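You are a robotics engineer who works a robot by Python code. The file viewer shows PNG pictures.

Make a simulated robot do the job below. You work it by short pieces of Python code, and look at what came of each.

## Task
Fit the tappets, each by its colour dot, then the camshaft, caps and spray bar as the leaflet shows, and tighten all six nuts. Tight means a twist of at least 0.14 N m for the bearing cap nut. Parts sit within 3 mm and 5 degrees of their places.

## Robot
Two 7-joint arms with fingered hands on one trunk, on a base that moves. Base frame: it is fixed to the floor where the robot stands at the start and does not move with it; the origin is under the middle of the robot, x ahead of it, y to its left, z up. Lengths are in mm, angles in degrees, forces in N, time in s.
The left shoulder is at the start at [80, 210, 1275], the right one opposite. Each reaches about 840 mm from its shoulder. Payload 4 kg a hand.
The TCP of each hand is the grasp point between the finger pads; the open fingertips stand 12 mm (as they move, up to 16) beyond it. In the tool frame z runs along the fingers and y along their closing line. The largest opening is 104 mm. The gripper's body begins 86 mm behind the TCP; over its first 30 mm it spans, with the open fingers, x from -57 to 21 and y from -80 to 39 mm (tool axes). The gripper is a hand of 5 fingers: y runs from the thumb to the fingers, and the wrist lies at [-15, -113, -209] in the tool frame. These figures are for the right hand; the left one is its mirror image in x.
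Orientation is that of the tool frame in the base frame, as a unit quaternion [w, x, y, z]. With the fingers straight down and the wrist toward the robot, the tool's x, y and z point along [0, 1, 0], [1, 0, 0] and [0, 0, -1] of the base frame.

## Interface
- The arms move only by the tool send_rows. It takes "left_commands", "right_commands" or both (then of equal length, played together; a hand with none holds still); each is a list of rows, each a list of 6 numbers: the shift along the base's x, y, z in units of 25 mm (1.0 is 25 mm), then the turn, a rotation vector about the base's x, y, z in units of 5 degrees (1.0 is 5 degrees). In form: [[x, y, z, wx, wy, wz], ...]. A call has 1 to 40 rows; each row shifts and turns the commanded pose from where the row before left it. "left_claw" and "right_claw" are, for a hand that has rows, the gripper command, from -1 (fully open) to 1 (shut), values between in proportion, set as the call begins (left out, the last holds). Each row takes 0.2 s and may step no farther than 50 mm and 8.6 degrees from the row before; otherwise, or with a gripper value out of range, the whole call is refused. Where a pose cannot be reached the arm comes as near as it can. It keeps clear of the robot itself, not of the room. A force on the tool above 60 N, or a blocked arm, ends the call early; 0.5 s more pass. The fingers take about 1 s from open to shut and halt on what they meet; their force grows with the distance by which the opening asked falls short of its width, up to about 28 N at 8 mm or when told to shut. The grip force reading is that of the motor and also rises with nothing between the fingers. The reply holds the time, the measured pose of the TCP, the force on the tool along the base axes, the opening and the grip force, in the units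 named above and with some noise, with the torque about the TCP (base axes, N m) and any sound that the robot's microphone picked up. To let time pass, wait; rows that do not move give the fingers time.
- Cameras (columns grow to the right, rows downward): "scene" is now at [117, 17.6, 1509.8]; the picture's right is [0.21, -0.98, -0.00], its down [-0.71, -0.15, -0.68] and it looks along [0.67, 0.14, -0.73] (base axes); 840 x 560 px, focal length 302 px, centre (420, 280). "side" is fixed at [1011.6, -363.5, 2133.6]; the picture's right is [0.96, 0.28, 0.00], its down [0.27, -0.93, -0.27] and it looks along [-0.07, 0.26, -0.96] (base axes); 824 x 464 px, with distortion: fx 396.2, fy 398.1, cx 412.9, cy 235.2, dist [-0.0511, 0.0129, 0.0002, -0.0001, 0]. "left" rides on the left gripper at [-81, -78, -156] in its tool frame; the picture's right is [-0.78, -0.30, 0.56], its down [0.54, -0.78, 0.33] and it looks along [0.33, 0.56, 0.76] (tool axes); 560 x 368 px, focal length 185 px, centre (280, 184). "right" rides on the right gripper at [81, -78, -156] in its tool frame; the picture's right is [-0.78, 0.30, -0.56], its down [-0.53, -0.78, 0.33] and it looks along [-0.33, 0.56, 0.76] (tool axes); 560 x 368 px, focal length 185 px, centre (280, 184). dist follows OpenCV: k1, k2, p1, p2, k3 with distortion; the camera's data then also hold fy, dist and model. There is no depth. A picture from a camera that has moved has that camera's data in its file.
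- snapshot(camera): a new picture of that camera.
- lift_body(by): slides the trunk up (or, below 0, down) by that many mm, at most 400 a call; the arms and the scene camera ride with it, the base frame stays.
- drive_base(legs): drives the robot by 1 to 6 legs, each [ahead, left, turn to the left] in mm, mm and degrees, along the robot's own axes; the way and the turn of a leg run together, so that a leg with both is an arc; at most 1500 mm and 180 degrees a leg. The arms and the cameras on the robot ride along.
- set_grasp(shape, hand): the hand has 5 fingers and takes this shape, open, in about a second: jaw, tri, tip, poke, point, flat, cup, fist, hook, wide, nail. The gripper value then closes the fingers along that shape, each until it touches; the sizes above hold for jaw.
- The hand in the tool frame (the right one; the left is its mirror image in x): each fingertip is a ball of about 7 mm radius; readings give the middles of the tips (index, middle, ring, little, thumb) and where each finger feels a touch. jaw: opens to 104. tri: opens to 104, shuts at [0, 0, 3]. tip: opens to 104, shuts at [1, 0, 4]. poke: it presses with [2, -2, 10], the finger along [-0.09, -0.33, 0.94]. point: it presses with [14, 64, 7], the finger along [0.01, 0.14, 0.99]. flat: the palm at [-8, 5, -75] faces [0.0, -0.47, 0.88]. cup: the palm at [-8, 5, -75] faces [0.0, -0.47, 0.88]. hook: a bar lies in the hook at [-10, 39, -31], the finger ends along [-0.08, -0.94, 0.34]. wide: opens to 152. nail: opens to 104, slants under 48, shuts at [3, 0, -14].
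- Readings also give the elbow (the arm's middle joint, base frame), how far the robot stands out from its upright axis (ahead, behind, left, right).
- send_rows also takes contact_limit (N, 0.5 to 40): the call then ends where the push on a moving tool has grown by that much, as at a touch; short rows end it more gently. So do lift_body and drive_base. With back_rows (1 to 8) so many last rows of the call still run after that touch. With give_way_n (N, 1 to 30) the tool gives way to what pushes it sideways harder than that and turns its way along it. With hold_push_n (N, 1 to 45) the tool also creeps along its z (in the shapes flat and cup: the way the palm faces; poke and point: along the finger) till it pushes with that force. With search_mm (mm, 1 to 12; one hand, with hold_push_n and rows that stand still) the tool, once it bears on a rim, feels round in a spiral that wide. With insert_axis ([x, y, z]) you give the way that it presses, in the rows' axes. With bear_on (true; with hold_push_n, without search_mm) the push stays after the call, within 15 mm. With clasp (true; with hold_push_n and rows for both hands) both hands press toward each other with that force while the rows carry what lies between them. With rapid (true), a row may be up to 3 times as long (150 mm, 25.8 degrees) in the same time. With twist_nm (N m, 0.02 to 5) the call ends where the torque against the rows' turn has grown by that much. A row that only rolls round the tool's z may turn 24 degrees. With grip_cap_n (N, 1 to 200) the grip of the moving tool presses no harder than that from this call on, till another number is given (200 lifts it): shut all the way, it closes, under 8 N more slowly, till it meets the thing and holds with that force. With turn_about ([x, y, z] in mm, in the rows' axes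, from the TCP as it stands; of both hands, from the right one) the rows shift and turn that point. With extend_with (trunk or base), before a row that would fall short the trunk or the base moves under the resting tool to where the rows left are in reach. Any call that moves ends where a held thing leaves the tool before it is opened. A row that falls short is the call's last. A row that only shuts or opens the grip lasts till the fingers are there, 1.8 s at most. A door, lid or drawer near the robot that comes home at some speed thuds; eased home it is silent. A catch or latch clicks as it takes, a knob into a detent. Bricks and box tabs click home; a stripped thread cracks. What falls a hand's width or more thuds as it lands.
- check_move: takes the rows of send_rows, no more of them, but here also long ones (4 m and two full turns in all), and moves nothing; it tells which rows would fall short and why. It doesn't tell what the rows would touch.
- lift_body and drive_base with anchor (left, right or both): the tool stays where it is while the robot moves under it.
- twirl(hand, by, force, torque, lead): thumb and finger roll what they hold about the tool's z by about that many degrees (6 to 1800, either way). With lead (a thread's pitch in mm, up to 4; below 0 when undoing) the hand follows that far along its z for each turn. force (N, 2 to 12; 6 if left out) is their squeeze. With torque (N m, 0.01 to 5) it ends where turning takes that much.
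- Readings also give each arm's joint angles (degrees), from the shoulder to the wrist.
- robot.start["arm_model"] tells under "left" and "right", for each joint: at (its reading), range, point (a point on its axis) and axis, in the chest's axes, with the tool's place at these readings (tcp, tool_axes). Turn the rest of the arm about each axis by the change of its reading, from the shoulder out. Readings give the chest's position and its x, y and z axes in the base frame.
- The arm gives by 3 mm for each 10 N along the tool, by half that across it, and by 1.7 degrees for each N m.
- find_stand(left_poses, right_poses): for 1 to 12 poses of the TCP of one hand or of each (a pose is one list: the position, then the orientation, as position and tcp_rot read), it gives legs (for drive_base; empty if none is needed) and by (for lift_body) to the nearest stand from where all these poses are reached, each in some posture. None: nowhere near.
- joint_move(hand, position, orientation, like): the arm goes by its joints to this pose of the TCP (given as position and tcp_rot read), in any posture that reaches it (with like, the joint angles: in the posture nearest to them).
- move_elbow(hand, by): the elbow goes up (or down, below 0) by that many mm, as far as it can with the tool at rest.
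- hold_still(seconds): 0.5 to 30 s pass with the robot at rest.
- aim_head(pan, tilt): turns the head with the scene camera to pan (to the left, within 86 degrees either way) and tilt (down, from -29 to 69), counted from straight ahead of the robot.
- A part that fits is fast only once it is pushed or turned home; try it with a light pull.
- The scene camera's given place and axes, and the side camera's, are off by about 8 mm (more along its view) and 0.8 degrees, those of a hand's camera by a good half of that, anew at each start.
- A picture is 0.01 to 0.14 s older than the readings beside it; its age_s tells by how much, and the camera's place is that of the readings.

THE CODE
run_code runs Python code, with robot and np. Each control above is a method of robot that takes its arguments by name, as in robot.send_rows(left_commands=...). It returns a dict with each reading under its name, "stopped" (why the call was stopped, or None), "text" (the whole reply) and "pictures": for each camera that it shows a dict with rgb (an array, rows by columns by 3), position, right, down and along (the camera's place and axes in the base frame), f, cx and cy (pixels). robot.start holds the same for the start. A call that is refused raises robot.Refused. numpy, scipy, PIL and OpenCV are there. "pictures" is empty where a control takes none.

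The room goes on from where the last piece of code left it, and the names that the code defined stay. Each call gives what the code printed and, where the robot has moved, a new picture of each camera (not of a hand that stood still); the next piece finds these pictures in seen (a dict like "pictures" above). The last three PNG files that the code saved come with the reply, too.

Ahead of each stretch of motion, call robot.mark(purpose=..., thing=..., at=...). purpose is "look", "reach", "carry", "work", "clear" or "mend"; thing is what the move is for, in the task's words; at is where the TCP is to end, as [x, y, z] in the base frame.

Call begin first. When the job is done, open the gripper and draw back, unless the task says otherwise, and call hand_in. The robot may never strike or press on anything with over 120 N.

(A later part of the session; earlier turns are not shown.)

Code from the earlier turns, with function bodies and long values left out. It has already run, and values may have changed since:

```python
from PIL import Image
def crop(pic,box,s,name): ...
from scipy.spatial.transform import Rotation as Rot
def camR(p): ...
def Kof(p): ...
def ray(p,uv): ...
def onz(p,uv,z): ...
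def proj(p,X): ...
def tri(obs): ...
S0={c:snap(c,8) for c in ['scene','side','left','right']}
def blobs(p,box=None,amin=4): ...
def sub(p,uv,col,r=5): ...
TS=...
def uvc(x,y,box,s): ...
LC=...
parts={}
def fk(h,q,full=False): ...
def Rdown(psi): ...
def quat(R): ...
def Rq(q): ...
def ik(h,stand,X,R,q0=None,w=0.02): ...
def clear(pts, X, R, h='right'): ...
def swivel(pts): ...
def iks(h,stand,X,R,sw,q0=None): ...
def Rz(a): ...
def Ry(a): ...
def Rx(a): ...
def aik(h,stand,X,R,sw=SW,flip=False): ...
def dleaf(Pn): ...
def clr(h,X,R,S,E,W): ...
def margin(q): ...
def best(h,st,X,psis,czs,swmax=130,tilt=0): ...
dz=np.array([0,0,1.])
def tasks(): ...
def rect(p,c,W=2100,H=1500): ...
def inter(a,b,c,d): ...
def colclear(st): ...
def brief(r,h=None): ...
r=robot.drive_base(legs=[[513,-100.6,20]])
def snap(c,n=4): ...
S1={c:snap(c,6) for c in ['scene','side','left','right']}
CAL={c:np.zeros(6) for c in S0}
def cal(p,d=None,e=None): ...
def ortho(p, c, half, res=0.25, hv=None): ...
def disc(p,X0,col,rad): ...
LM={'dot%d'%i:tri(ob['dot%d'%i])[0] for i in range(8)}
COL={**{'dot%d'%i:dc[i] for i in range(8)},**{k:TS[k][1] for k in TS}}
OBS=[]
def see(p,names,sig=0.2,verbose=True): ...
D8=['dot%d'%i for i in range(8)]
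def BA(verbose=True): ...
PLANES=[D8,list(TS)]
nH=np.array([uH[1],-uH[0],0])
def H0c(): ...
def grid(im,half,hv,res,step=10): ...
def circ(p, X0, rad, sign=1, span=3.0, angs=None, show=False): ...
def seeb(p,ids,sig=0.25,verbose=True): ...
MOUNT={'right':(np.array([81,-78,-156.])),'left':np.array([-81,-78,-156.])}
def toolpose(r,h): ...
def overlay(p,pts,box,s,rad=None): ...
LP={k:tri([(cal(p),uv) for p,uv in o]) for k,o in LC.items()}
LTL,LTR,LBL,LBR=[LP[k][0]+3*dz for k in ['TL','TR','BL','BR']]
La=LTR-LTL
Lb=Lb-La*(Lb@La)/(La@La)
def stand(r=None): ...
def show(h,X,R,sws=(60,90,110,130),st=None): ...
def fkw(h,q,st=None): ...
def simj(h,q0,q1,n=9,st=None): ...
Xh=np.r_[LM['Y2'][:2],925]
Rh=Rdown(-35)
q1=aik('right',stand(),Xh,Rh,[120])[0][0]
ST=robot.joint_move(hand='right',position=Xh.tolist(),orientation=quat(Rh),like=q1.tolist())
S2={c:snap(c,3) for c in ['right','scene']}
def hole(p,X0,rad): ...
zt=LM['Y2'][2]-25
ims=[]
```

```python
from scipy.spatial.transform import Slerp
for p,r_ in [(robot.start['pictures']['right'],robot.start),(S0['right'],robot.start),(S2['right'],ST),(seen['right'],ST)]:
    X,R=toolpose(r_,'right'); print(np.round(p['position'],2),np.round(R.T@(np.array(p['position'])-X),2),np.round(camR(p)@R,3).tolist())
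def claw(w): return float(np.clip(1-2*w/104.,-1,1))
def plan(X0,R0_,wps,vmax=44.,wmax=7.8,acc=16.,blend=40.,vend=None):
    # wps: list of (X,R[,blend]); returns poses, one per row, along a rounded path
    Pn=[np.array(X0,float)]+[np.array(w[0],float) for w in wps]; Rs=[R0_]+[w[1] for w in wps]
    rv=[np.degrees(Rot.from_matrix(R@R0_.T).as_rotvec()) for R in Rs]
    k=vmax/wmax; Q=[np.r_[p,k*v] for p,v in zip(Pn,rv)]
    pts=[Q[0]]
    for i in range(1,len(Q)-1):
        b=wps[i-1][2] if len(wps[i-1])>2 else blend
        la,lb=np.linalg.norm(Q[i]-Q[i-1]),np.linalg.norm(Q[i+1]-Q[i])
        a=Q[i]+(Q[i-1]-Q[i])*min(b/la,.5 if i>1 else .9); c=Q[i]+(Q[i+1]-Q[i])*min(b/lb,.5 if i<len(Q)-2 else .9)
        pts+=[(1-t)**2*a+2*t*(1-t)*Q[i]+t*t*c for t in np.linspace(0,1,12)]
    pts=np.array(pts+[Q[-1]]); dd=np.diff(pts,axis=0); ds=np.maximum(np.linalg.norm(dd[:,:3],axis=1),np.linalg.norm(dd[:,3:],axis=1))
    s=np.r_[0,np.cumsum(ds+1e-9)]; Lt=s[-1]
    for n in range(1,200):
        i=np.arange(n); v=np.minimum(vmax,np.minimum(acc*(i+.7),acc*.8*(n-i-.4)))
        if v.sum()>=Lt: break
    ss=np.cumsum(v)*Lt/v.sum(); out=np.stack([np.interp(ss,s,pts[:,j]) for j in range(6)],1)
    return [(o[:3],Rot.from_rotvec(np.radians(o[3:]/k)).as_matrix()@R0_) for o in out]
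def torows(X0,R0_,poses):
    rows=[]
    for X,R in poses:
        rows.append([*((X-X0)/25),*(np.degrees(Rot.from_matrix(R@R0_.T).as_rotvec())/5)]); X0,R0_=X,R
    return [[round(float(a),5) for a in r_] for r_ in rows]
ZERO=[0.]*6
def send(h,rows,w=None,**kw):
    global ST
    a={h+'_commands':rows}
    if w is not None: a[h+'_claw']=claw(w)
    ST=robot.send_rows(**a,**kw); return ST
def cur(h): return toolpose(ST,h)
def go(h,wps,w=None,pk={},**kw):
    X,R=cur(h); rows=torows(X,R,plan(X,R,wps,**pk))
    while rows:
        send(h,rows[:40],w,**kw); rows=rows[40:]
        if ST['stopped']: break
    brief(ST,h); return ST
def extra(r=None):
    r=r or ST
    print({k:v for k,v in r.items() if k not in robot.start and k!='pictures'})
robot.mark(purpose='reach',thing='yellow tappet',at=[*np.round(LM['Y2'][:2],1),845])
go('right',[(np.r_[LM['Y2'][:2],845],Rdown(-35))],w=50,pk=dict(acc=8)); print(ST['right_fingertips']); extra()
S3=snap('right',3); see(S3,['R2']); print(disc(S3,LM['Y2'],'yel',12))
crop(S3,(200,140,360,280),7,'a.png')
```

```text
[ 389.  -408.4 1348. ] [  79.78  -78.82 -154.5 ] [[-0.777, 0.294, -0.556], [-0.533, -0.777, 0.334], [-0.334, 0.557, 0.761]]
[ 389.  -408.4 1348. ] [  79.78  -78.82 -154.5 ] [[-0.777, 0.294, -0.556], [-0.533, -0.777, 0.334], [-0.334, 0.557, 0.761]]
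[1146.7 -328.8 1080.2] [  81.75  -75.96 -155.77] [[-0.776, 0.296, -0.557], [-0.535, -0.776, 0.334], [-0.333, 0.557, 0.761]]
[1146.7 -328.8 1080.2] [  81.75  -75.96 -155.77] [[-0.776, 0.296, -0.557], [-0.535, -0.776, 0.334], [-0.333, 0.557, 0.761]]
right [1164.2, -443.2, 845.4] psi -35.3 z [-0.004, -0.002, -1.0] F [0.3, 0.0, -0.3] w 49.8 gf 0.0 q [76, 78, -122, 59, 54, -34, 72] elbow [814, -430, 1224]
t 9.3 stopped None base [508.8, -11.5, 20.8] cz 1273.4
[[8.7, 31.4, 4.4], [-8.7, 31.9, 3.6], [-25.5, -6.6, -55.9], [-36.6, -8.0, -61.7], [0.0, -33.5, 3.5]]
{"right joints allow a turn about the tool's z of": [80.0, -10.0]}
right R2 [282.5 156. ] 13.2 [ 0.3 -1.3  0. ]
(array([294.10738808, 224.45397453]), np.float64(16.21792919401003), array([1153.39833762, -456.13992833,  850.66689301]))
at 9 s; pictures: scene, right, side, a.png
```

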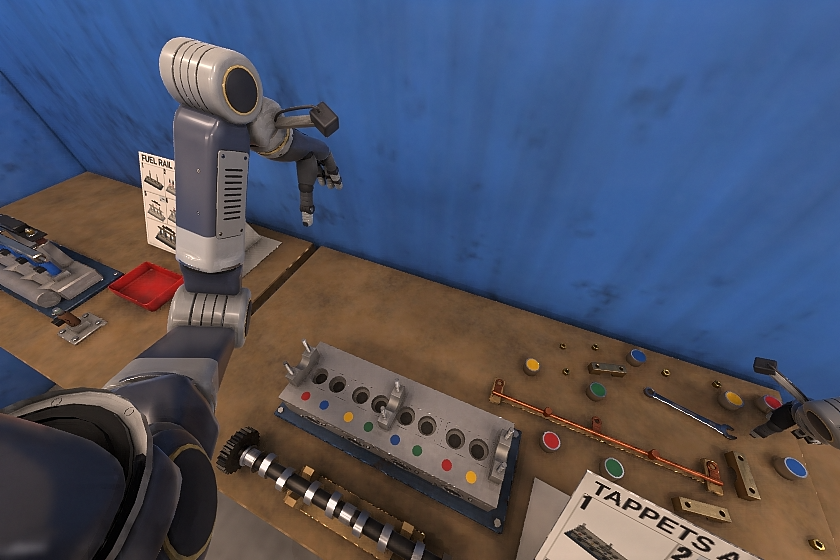

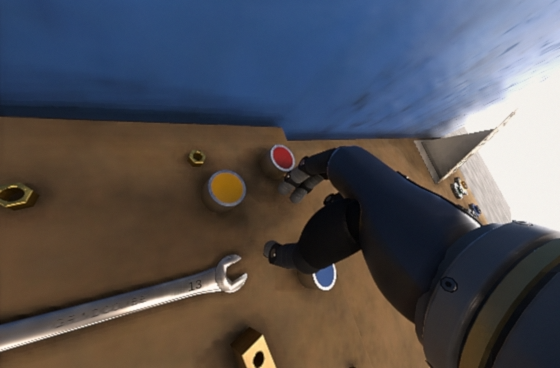

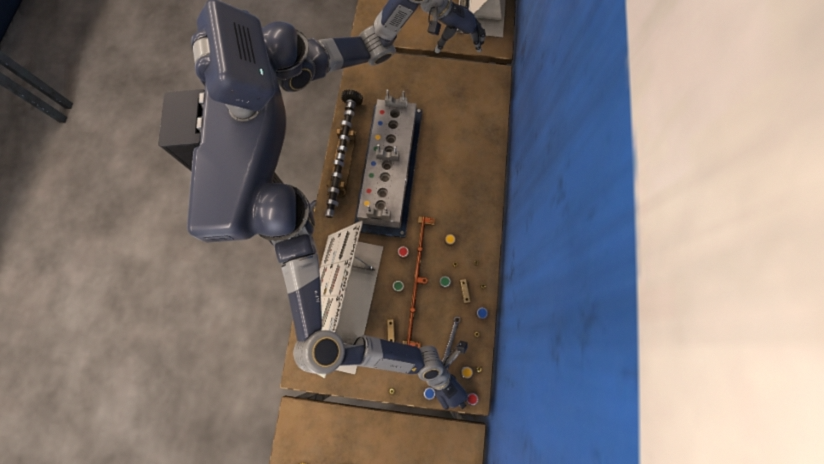

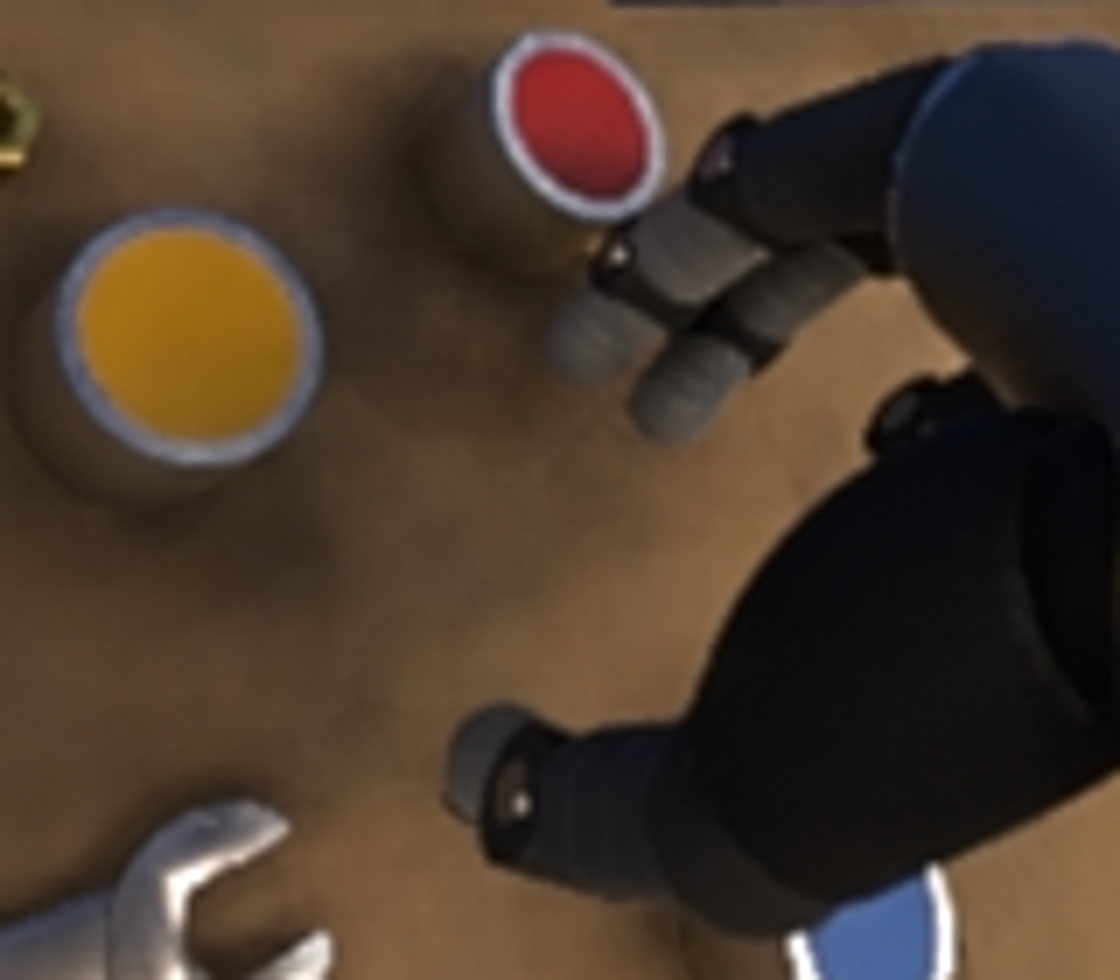

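```python
print(ST['text'])
S3s={c:snap(c,3) for c in ['scene','side']}
Yn=onz(cal(S3),(226.5,187.5),LM['Y2'][2])
for p in [S3,S3s['scene'],S3s['side']]: print(p['cam'],disc(p,Yn,'yel',12))
for k,p in [('R2',S3),('B2',S3s['scene']),('B2',S3s['side']),('B1',S3s['side'])]: print(k,np.round(disc(p,LM[k],COL[k],12)[2]-LM[k],1))
X,R=cur('right'); print(np.round(R.T@(np.array(S3['position'])-X),2))
N5=onz(cal(S3),(197,156),LM['Y2'][2]-19); print('N5',N5, 'old', onz(cal(S2['right']),(185.5,183.7),LM['Y2'][2]-19))
print('wrench',onz(cal(S3),(246,274),LM['Y2'][2]-22),onz(cal(S3),(240,257),LM['Y2'][2]-22))
Image.fromarray(np.hstack([grid(ortho(cal(p),np.r_[1190,-420,LM['Y2'][2]-20],100,0.3)[0],100,100,0.3) for p in [S2['right'],S3]])).save('a.png')
```

```text
t: 9.3
left_position: [910.7, 450.1, 1205.8]
left_tcp_rot: [-0.001, 0.568, 0.823, -0.001]
left_force: [0.7, -0.1, -0.4]
left_wrist_torque: [-0.03, 0.01, 0.01]
left_grip_width: 103.8
left_gripper_force: 0.0
left_shape: jaw
left_fingertips: [[-6.7, 57.4, 2.9], [10.9, 59.5, 4.2], [27.9, 60.7, 0.1], [42.4, 57.1, -18.6], [-0.8, -59.2, 2.1]]
left_joint angles: [33.6, 68.7, -23.8, 93.7, 36.1, -115.4, 11.8]
left_elbow: [663.6, 441.7, 1145.4]
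right_position: [1164.2, -443.2, 845.4]
right_tcp_rot: [0.0, 0.888, 0.459, -0.002]
right_force: [0.3, 0.0, -0.3]
right_wrist_torque: [-0.01, 0.0, 0.0]
right_grip_width: 49.8
right_gripper_force: 0.0
right_shape: tri
right_fingertips: [[8.7, 31.4, 4.4], [-8.7, 31.9, 3.6], [-25.5, -6.6, -55.9], [-36.6, -8.0, -61.7], [0.0, -33.5, 3.5]]
right_joint angles: [76.1, 78.3, -122.2, 58.7, 53.6, -34.5, 71.6]
right_elbow: [814.2, -429.9, 1223.7]
right joints allow a turn about the tool's z of: [80.0, -10.0]
trunk travel left (down, up): [-650.0, 190.0]
robot x, y, heading: [508.8, -11.5, 20.8]
stands out: [612.0, 270.0, 435.0, 701.0]
chest position: [513.6, -8.7, 1273.4]
chest axes: [[0.9347, 0.3555, -0.0013], [-0.3555, 0.9347, 0.0004], [0.0014, 0.0001, 1.0]]
head pan, tilt: [11.9, 46.7]
right (array([227.24332421, 186.84723252]), np.float64(13.505368026453752), array([1196.32234841, -390.54742674,  850.66689301]))
scene (array([733.58279753, 397.86472125]), np.float64(12.835892024950555), array([1198.07785217, -389.21482143,  850.66689301]))
side (array([466.88962735, 372.11041103]), np.float64(12.474770211734475), array([1197.89578362, -389.92912727,  850.66689301]))
R2 [ 0.3 -1.3  0. ]
B2 [-0.   0.1 -0. ]
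B2 [0.2 0.2 0. ]
B1 [ 0.6 -0.1  0. ]
[  81.01  -78.2  -154.85]
N5 [1234.6144429  -372.41016088  831.66689301] old [1234.39945249 -370.84413592  831.66689301]
wrench [1118.70315257 -405.29367594  828.66689301] [1134.46728241 -401.9278618   828.66689301]
at 9 s; pictures: a.png
```

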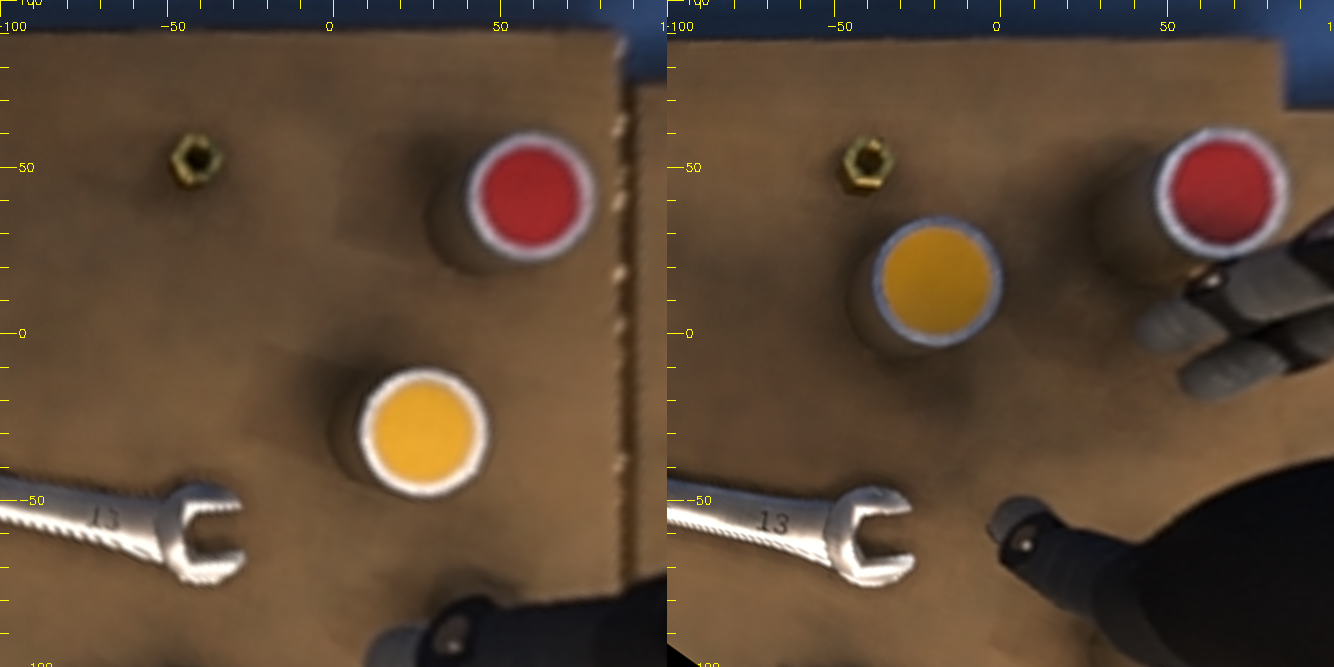

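```python
OBS=[o for o in OBS]  # earlier sightings of Y2 stay valid for its old place
LM['Y2n']=np.array([1197.8,-389.7,LM['Y2'][2]]); COL['Y2n']='yel'
RM={h:camR(robot.start['pictures'][h])@Rq(robot.start[h+'_tcp_rot']) for h in ['left','right']}
RM['right']=Rot.from_matrix([[-0.7765,0.295,-0.5567],[-0.534,-0.7765,0.334],[-0.3335,0.557,0.761]]).as_matrix()
def tcam(p):
    # the hand camera's picture with its pose given in the tool frame
    h=p['cam']; q=dict(p); q['position']=MOUNT[h].copy(); q['right'],q['down'],q['along']=RM[h]; q['eps']=np.zeros(6); return q
def wcam(p,X,R):
    # the same, placed by a given tool pose
    h=p['cam']; q=dict(p); q['position']=X+R@MOUNT[h]; q['right'],q['down'],q['along']=RM[h]@R.T; q['eps']=np.zeros(6); return q
robot.mark(purpose='mend',thing='yellow tappet',at=[1197.8,-389.7,845])
go('right',[(np.array([1197.8,-390.0,845.4]),Rdown(-35))],pk=dict(acc=8))
S4=snap('right',3); X,R=cur('right')
Yn=disc(wcam(S4,X,R),LM['Y2n'],'yel',12); print(Yn,np.round(R.T@(Yn[2]-X),1),np.round(R.T@(np.array(S4['position'])-X),2))
print(disc(wcam(S4,X,R),LM['R2'],'red',12)[2]-LM['R2'])
crop(S4,(200,140,360,280),7,'a.png')
```

```text
right [1198.0, -389.2, 844.2] psi -34.8 z [0.002, 0.005, -1.0] F [-0.9, -0.9, -0.1] w 49.8 gf 0.2 q [68, 76, -120, 56, 52, -39, 76] elbow [849, -407, 1213]
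t 10.9 stopped None base [508.8, -11.5, 20.8] cz 1276.6
(array([284.47706052, 216.93822272]), np.float64(13.320630370623205), array([1196.53018522, -392.49036653,  850.66689301])) [-3.5  0.7 -6.5] [  82.13  -79.7  -154.82]
[-3.58355384e+00 -5.26496280e+00  1.63709046e-11]
at 11 s; pictures: scene, right, side, a.png
```

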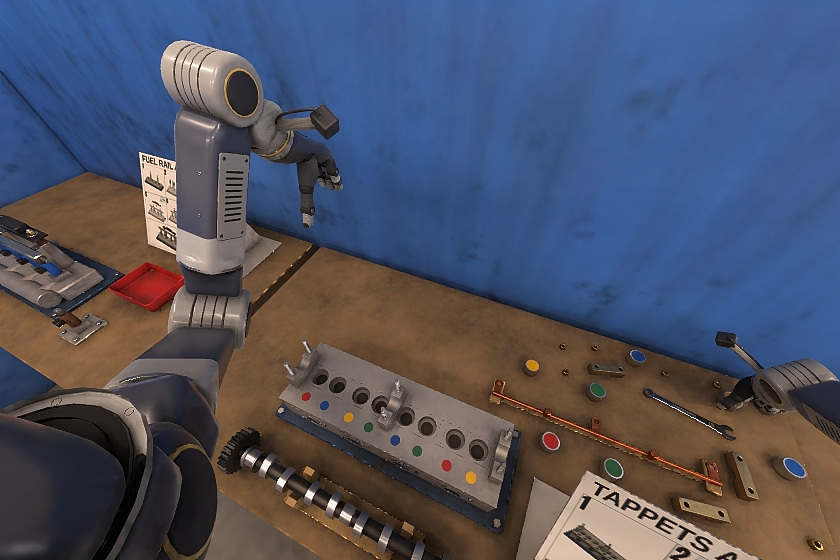

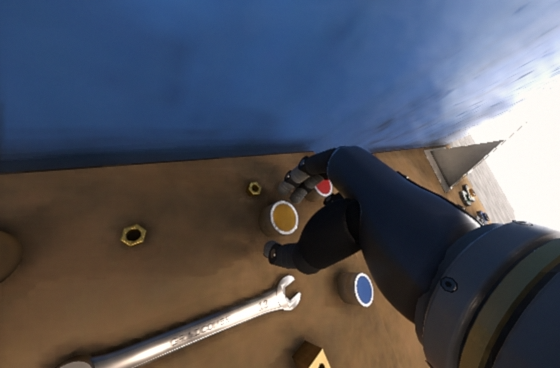

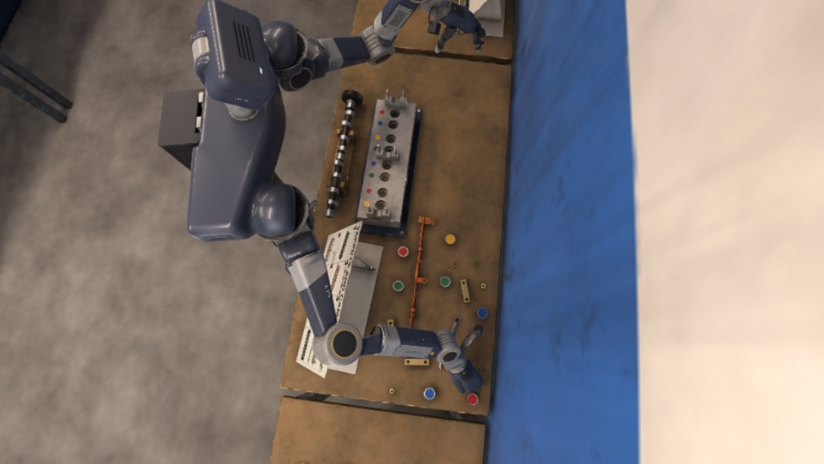

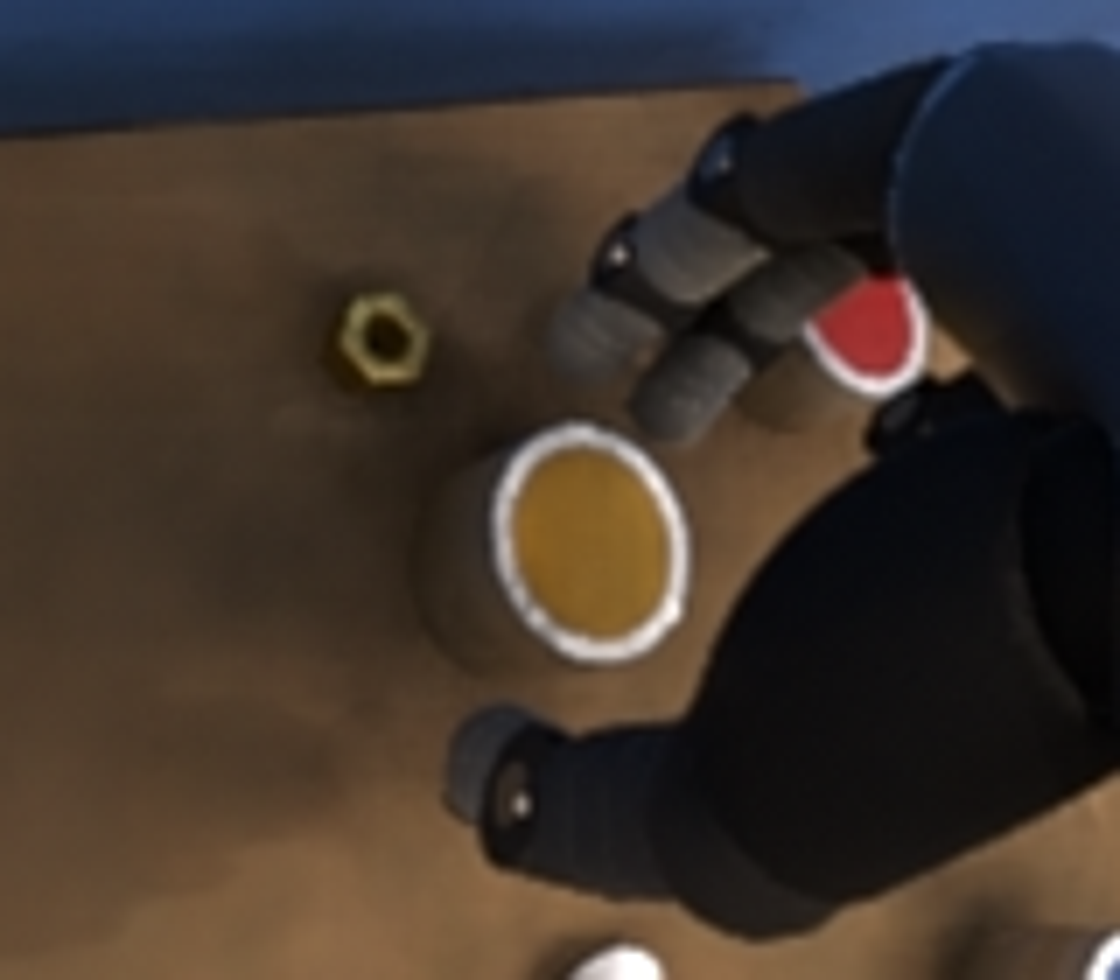

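```python
OBS[:]=[o for o in OBS if o[0] is not S3]
PLANES[1]=list(TS)+['Y2n']
see(S3,['Y2n'],0.15); see(S4,['Y2n'],0.15); see(S3s['scene'],['Y2n','dot0','dot7','B1','R1']); see(S3s['side'],['Y2n'])
LM['N5']=np.array([1234.5,-371,832.])
def nutc(p,k,rad=3.4):
    uv,rr,X,e,n=circ(p,LM[k],rad,1,2.0); return uv,rr,X,e
ims=[]
for p in [S2['right'],S3,S4]:
    ims.append(grid(ortho(cal(p),LM['N5'],15,0.08)[0],15,15,0.08,5))
Image.fromarray(np.hstack(ims)).save('a.png')
BA(False)
for c in CAL: print(c,np.round(CAL[c],2))
for p in [S1['right'],S2['right'],S3,S4]: print(np.round(p['eps'],2),[(o[1],np.round(proj(cal(p),LM[o[1]])[0]-o[2],2).tolist()) for o in OBS if o[0] is p])
print(LM['Y2n'])
def posture(h,r=None):
    r=r or ST; X,R,p=fkw(h,r[h+'_joint angles'],stand(r)); ca,ch=clr(h,X,R,p[1],p[3][None],p[5])
    return 'sw %.0f arm %.0f hand %.0f'%((1 if h=='right' else -1)*swivel(p),ca[0],ch),X
print(posture('right'))
```

```text
right Y2n [227.2 186.8] 13.5 [-1.5 -0.8 -0. ]
right Y2n [284.5 216.9] 13.2 [-2.6  0.  -0. ]
scene Y2n [733.6 397.9] 12.8 [ 0.3  0.5 -0. ]
scene dot0 [305.3 395.8] 8.1 [-0.2  0.2  0. ]
scene dot7 [470.6 476.7] 8.4 [ 0.1  0.1 -0. ]
scene B1 [638.2 355.2] 15.2 [-0.1  0.2  0. ]
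scene R1 [551. 440.] 14.3 [-0.  0.  0.]
side Y2n [466.9 372.1] 12.5 [ 0.1 -0.2 -0. ]
scene [ 1.32 -0.57 -4.96 -0.66 -0.09  0.03]
side [ 0.02  0.1   0.6   0.04  0.19 -0.11]
left [ 2.65  0.65  2.71 -0.43  0.18 -0.05]
right [ 0.74 -1.03 -3.84 -0.08 -0.07 -0.01]
[ 0.07 -0.07 -0.07  0.01 -0.    0.01] [('Y1', [-0.12, -0.06]), ('Y2', [-0.02, -0.05]), ('G1', [-0.0, -0.02]), ('G2', [0.02, 0.0]), ('B1', [0.26, 0.11]), ('B2', [-0.03, 0.0])]
[ 0.21  0.59  0.04 -0.04  0.01 -0.01] [('Y2', [0.04, 0.0]), ('R2', [0.0, 0.1])]
[-0.31  0.14 -0.09 -0.01 -0.01 -0.  ] [('Y2n', [-0.04, 0.02])]
[ 0.03 -0.76  0.1   0.03  0.   -0.  ] [('Y2n', [0.0, -0.08])]
[1197.22358947 -389.57206444  850.7255621 ]
('sw 110 arm 67 hand 233', array([1194.86693539, -388.61919069,  845.58034536]))
at 11 s; pictures: a.png
```

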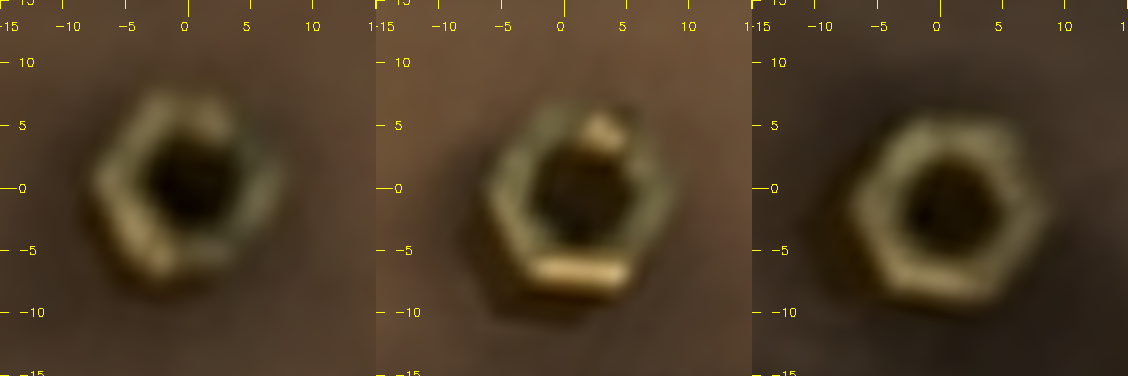

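```python
def camtool(p):
    # tool pose from a hand camera's reported pose
    h=p['cam']; R=camR(p).T@RM[h]; return np.array(p['position'])-R@MOUNT[h],R
def intool(p,X):
    X0,R=camtool(p); return R.T@(np.array(X)-X0)
S4e=dict(S4); S4e['eps']=np.zeros(6)
Yw=disc(S4e,LM['Y2n'],'yel',12)[2]; t_=intool(S4,Yw); print(t_)
X,R=cur('right'); dv=R@np.array([t_[0],t_[1]+0.5,0]); dv[2]=0
robot.mark(purpose='reach',thing='yellow tappet',at=np.round(X+dv,1).tolist())
send('right',[[*(dv/25),0,0,0],ZERO],w=0,grip_cap_n=14); brief(ST,'right'); print(ST['right_fingertips']); extra()
G4=snap('right',3); print(intool(G4,disc(G4,LM['Y2n'],'yel',12)[2]))
crop(G4,(230,160,330,270),8,'a.png')
```

```text
[-1.87853942  0.69571724 -7.75472928]
right [1197.0, -390.1, 844.5] psi -34.8 z [0.002, 0.005, -1.0] F [-0.2, -1.5, 0.3] w 31.6 gf 0.1 q [68, 76, -119, 56, 52, -38, 75] elbow [848, -404, 1212]
t 11.8 stopped None base [508.8, -11.5, 20.8] cz 1276.6
[[8.7, 22.0, 4.1], [-9.8, 21.0, 3.8], [-25.5, -6.6, -55.9], [-36.3, -8.8, -62.6], [0.3, -24.5, 3.8]]
{'right_touch': [[7.1, 16.7, 3.7], [-5.7, 15.0, 3.8], None, None, [-0.1, -17.9, 2.7]], "right joints allow a turn about the tool's z of": [70.0, -20.0]}
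[-0.37978784  0.36543166 -6.09056333]
at 12 s; pictures: scene, right, side, a.png
```

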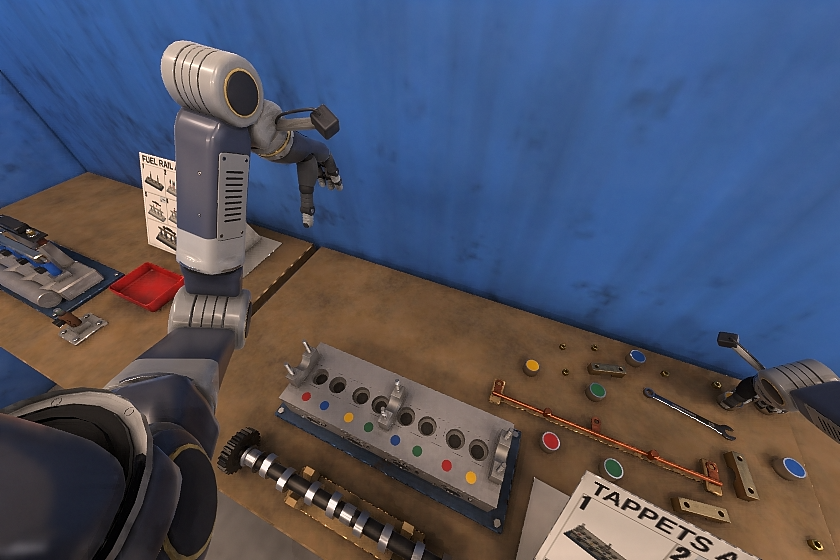

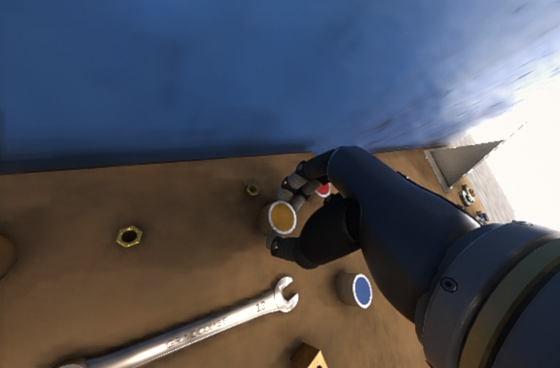

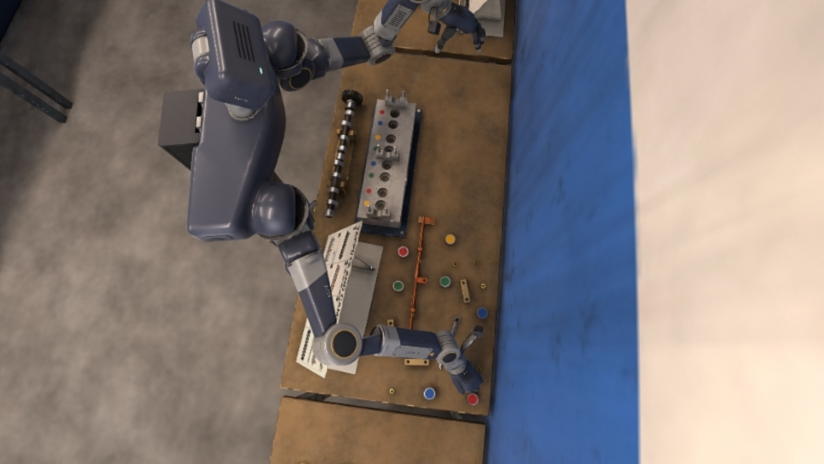

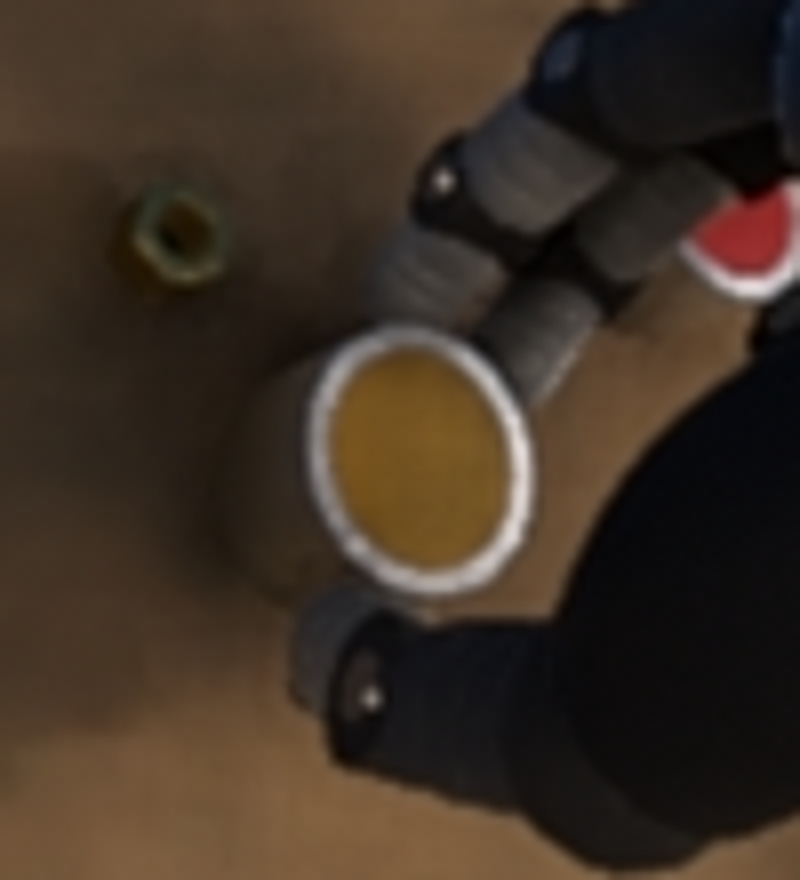

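```python
def head():
    c=np.mean([LM[k] for k in D8],0); d=LM['dot0']-LM['dot7']; d[2]=0; u=d/np.linalg.norm(d); n=np.array([u[1],-u[0],0]); return c+46*n,u,n
def HP(u,n=0,z=0):
    c,uu,nn=head(); return c+u*uu+n*nn+z*dz
def simpath(h,wps,sw,st=None,every=2,X0=None,R0_=None,**pk):
    X,R=cur(h) if X0 is None else (X0,R0_)
    po=plan(X,R,wps,**pk); out=[]
    for i,(X,R) in enumerate(po):
        o=aik(h,st or stand(),X,R,[sw])
        if o is None: print(i,np.round(X),'OUT'); continue
        q,S,E,W=o; ca,ch=clr(h,X,R,S,E,W); out.append((ca[0],ch,margin(q[0]),abs(q[0,5])))
        if every and (i%every==0 or i==len(po)-1): print(i,np.round(X).astype(int),np.round(q[0]).astype(int),'arm',round(ca[0]),'hand',round(ch),'marg',round(margin(q[0])))
    print('rows',len(po),'min arm,hand,margin,|q6|',np.round(np.min(out,0)))
robot.mark(purpose='reach',thing='yellow tappet',at=ST['right_position'])
send('right',[ZERO],w=0); brief(ST,'right'); print(ST['right_fingertips'])
X,R=cur('right')
wps=[(X+[0,0,70],R,45),(np.array([1040,20,975.]),Rdown(5),200),(HP(72,60,62),Rdown(40),60),(HP(72,0,38),Rdown(40))]
simpath('right',wps,110)
```

```text
right [1197.0, -390.2, 844.1] psi -34.8 z [0.002, 0.005, -1.0] F [0.3, 0.5, -0.8] w 28.4 gf 13.6 q [68, 76, -119, 56, 52, -38, 75] elbow [849, -404, 1212]
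t 12.5 stopped None base [508.8, -11.5, 20.8] cz 1276.6
[[8.3, 21.3, 4.1], [-8.8, 19.5, 3.5], [-24.8, -7.3, -59.4], [-35.8, -7.5, -65.1], [-0.5, -22.5, 3.3]]
0 [1197 -390  855] [  68   77 -119   56   53  -39   74] arm 72 hand 234 marg 28
2 [1189 -369  915] [  71   85 -117   68   55  -45   75] arm 104 hand 226 marg 30
4 [1159 -291  929] [  71   88 -117   84   49  -50   83] arm 116 hand 199 marg 30
6 [1129 -212  941] [  67   91 -118   94   46  -54   90] arm 126 hand 175 marg 29
8 [1099 -133  952] [  59   92 -117  102   44  -59   95] arm 137 hand 154 marg 30
10 [1064  -56  962] [  49   94 -117  106   45  -63  100] arm 130 hand 132 marg 30
12 [1023   18  969] [  37   95 -116  108   46  -67  104] arm 115 hand 117 marg 29
14 [976  89 973] [  24   95 -115  108   47  -70  106] arm 117 hand 125 marg 29
16 [923 155 973] [  10   95 -115  105   49  -71  108] arm 131 hand 151 marg 29
18 [867 219 972] [  -3   95 -114   99   51  -71  106] arm 139 hand 194 marg 29
20 [805 275 967] [ -17   93 -115   92   53  -70  105] arm 138 hand 240 marg 31
22 [756 279 950] [ -24   91 -116   91   52  -73  111] arm 134 hand 251 marg 31
23 [749 277 948] [ -25   91 -116   91   52  -73  112] arm 134 hand 252 marg 31
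rows 24 min arm,hand,margin,|q6| [ 72. 117.  28.  39.]
at 12 s; pictures: scene, right, side
```

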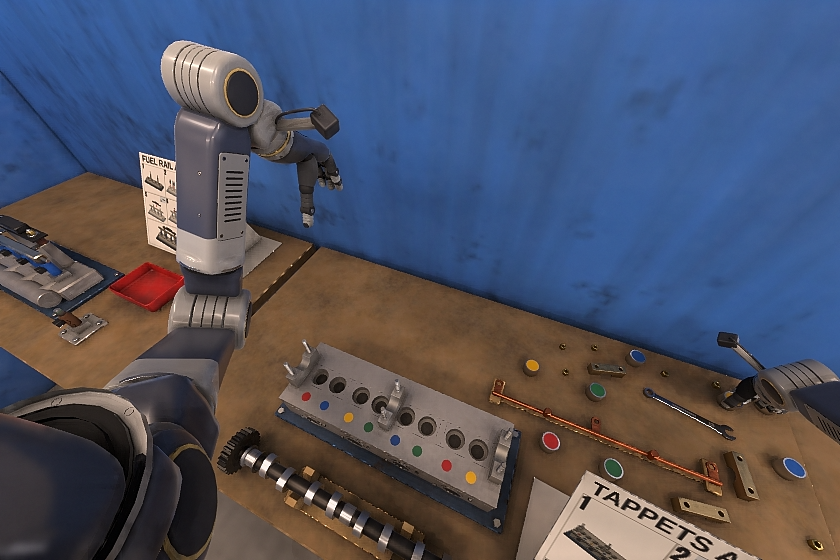

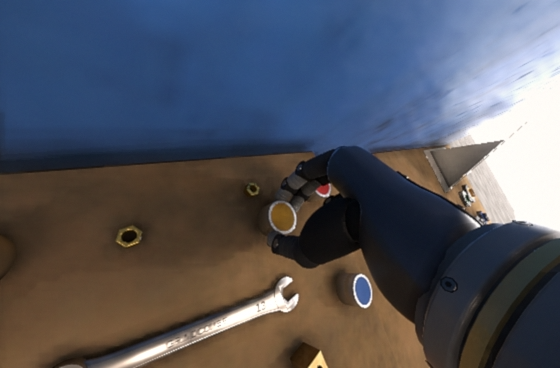

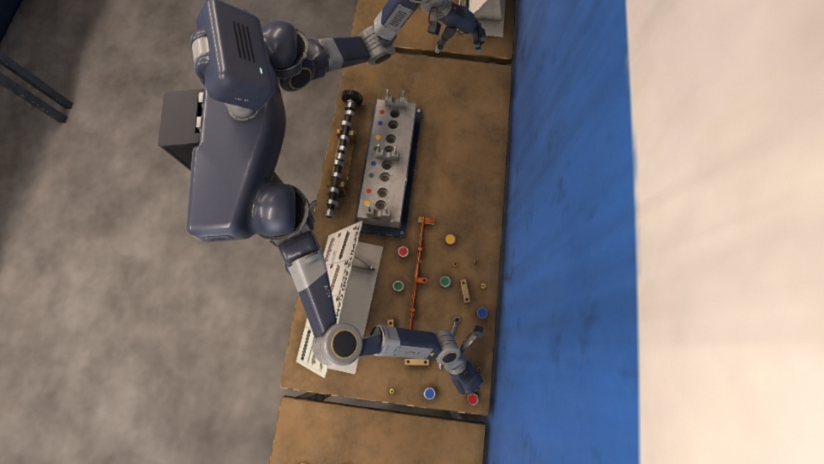

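```python
def caps_(h,X,R,sw,st=None):
    q,S,E,W=aik(h,st or stand(),X,R,[sw]); m=-1 if h=='left' else 1; T=lambda v: X+R@np.array([v[0]*m,v[1],v[2]])
    return [(S,E[0],58),(E[0],W,55),(W,T([-15,-20,-90]),50),(T([85,-85,-168]),T([0,-80,-170]),30),(T([-10,0,-90]),T([-10,0,-10]),55)],q[0]
def armdist(A,B):
    t=np.linspace(0,1,12)[:,None]
    return min(np.linalg.norm((a+(b-a)*t)[:,None]-(c+(d-c)*t)[None],axis=-1).min()-r-s for a,b,r in A for c,d,s in B)
print(posture('left'))
for X,ps in [((560,640,1020),20),((500,620,1010),45),((480,600,1000),60),((450,560,1000),45)]:
    A,q=caps_('left',np.array(X,float),Rdown(ps),24)
    print(X,ps,np.round(q),np.round(A[0][1]),[round(armdist(A,caps_('right',Xr,Rdown(pr),110)[0])) for Xr,pr in [(HP(172,0,12),25),(HP(210,0,50),9),(HP(210,-26,60),40),(HP(72,0,12),40)]])
```

```text
('sw 24 arm 385 hand 477', array([ 907.94244125,  448.18808063, 1207.16271865]))
(560, 640, 1020) 20 [ 101.   45.  -35.   87.   60. -100.  -47.] [ 394.  378. 1052.] [72, 62, 51, 102]
(500, 620, 1010) 45 [117.  38. -41. 100.  52. -95. -31.] [ 376.  320. 1029.] [81, 64, 61, 102]
(480, 600, 1000) 60 [126.  32. -48. 108.  44. -93. -19.] [ 378.  282. 1015.] [83, 63, 40, 99]
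(450, 560, 1000) 45 [ 136.   33.  -48.  108.   57. -100.  -38.] [ 367.  261. 1015.] [88, 64, 64, 100]
at 12 s; pictures: none, as the robot has not moved
```

```python
def go2(wl,wr,lw=None,rw=None,pl={},pr={},dl=0,dr=0,**kw):
    global ST
    X,R=cur('left'); a=[ZERO]*dl+torows(X,R,plan(X,R,wl,**pl)); X,R=cur('right'); b=[ZERO]*dr+torows(X,R,plan(X,R,wr,**pr))
    n=max(len(a),len(b)); a+=[ZERO]*(n-len(a)); b+=[ZERO]*(n-len(b))
    if lw is not None: kw['left_claw']=claw(lw)
    if rw is not None: kw['right_claw']=claw(rw)
    while a:
        ST=robot.send_rows(left_commands=a[:40],right_commands=b[:40],**kw); a,b=a[40:],b[40:]
        if ST['stopped']: break
    brief(ST); return ST
LPARK=(np.array([610,640,1020.]),Rdown(20))
robot.mark(purpose='carry',thing='yellow tappet',at=np.round(HP(72,0,12),1).tolist())
go2([LPARK],wps); print(posture('right'),posture('left')); print(ST['right_fingertips']); extra()
S5=snap('right',3); crop(S5,(130,120,400,330),5,'a.png')
```

```text
left [606.9, 636.3, 1020.7] psi 20.3 z [-0.003, -0.0, -1.0] F [-0.5, 0.3, -0.2] w 103.8 gf 0.0 q [97, 44, -37, 90, 58, -97, -41] elbow [409, 384, 1052]
right [748.2, 276.1, 949.0] psi 40.1 z [0.005, 0.002, -1.0] F [0.5, 0.2, -0.3] w 26.7 gf 13.7 q [-20, 79, -105, 92, 41, -83, 104] elbow [893, 5, 1228]
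t 18.5 stopped None base [508.8, -11.5, 20.8] cz 1277.8
('sw 93 arm 97 hand 251', array([746.84015269, 275.84591518, 948.02048983])) ('sw 25 arm 387 hand 624', array([ 606.09846857,  636.43624264, 1019.34126813]))
[[9.5, 20.2, 3.6], [-8.7, 18.6, 3.9], [-25.4, -5.5, -65.0], [-37.3, -5.5, -70.5], [0.0, -21.9, 3.5]]
{'right_touch': [[7.6, 16.3, 4.2], [-7.6, 15.5, 3.8], None, None, [0.7, -17.0, 3.3]], "left joints allow a turn about the tool's z of": [140.0, -100.0], "right joints allow a turn about the tool's z of": [110.0, -60.0]}
at 19 s; pictures: scene, right, left, side, a.png
```

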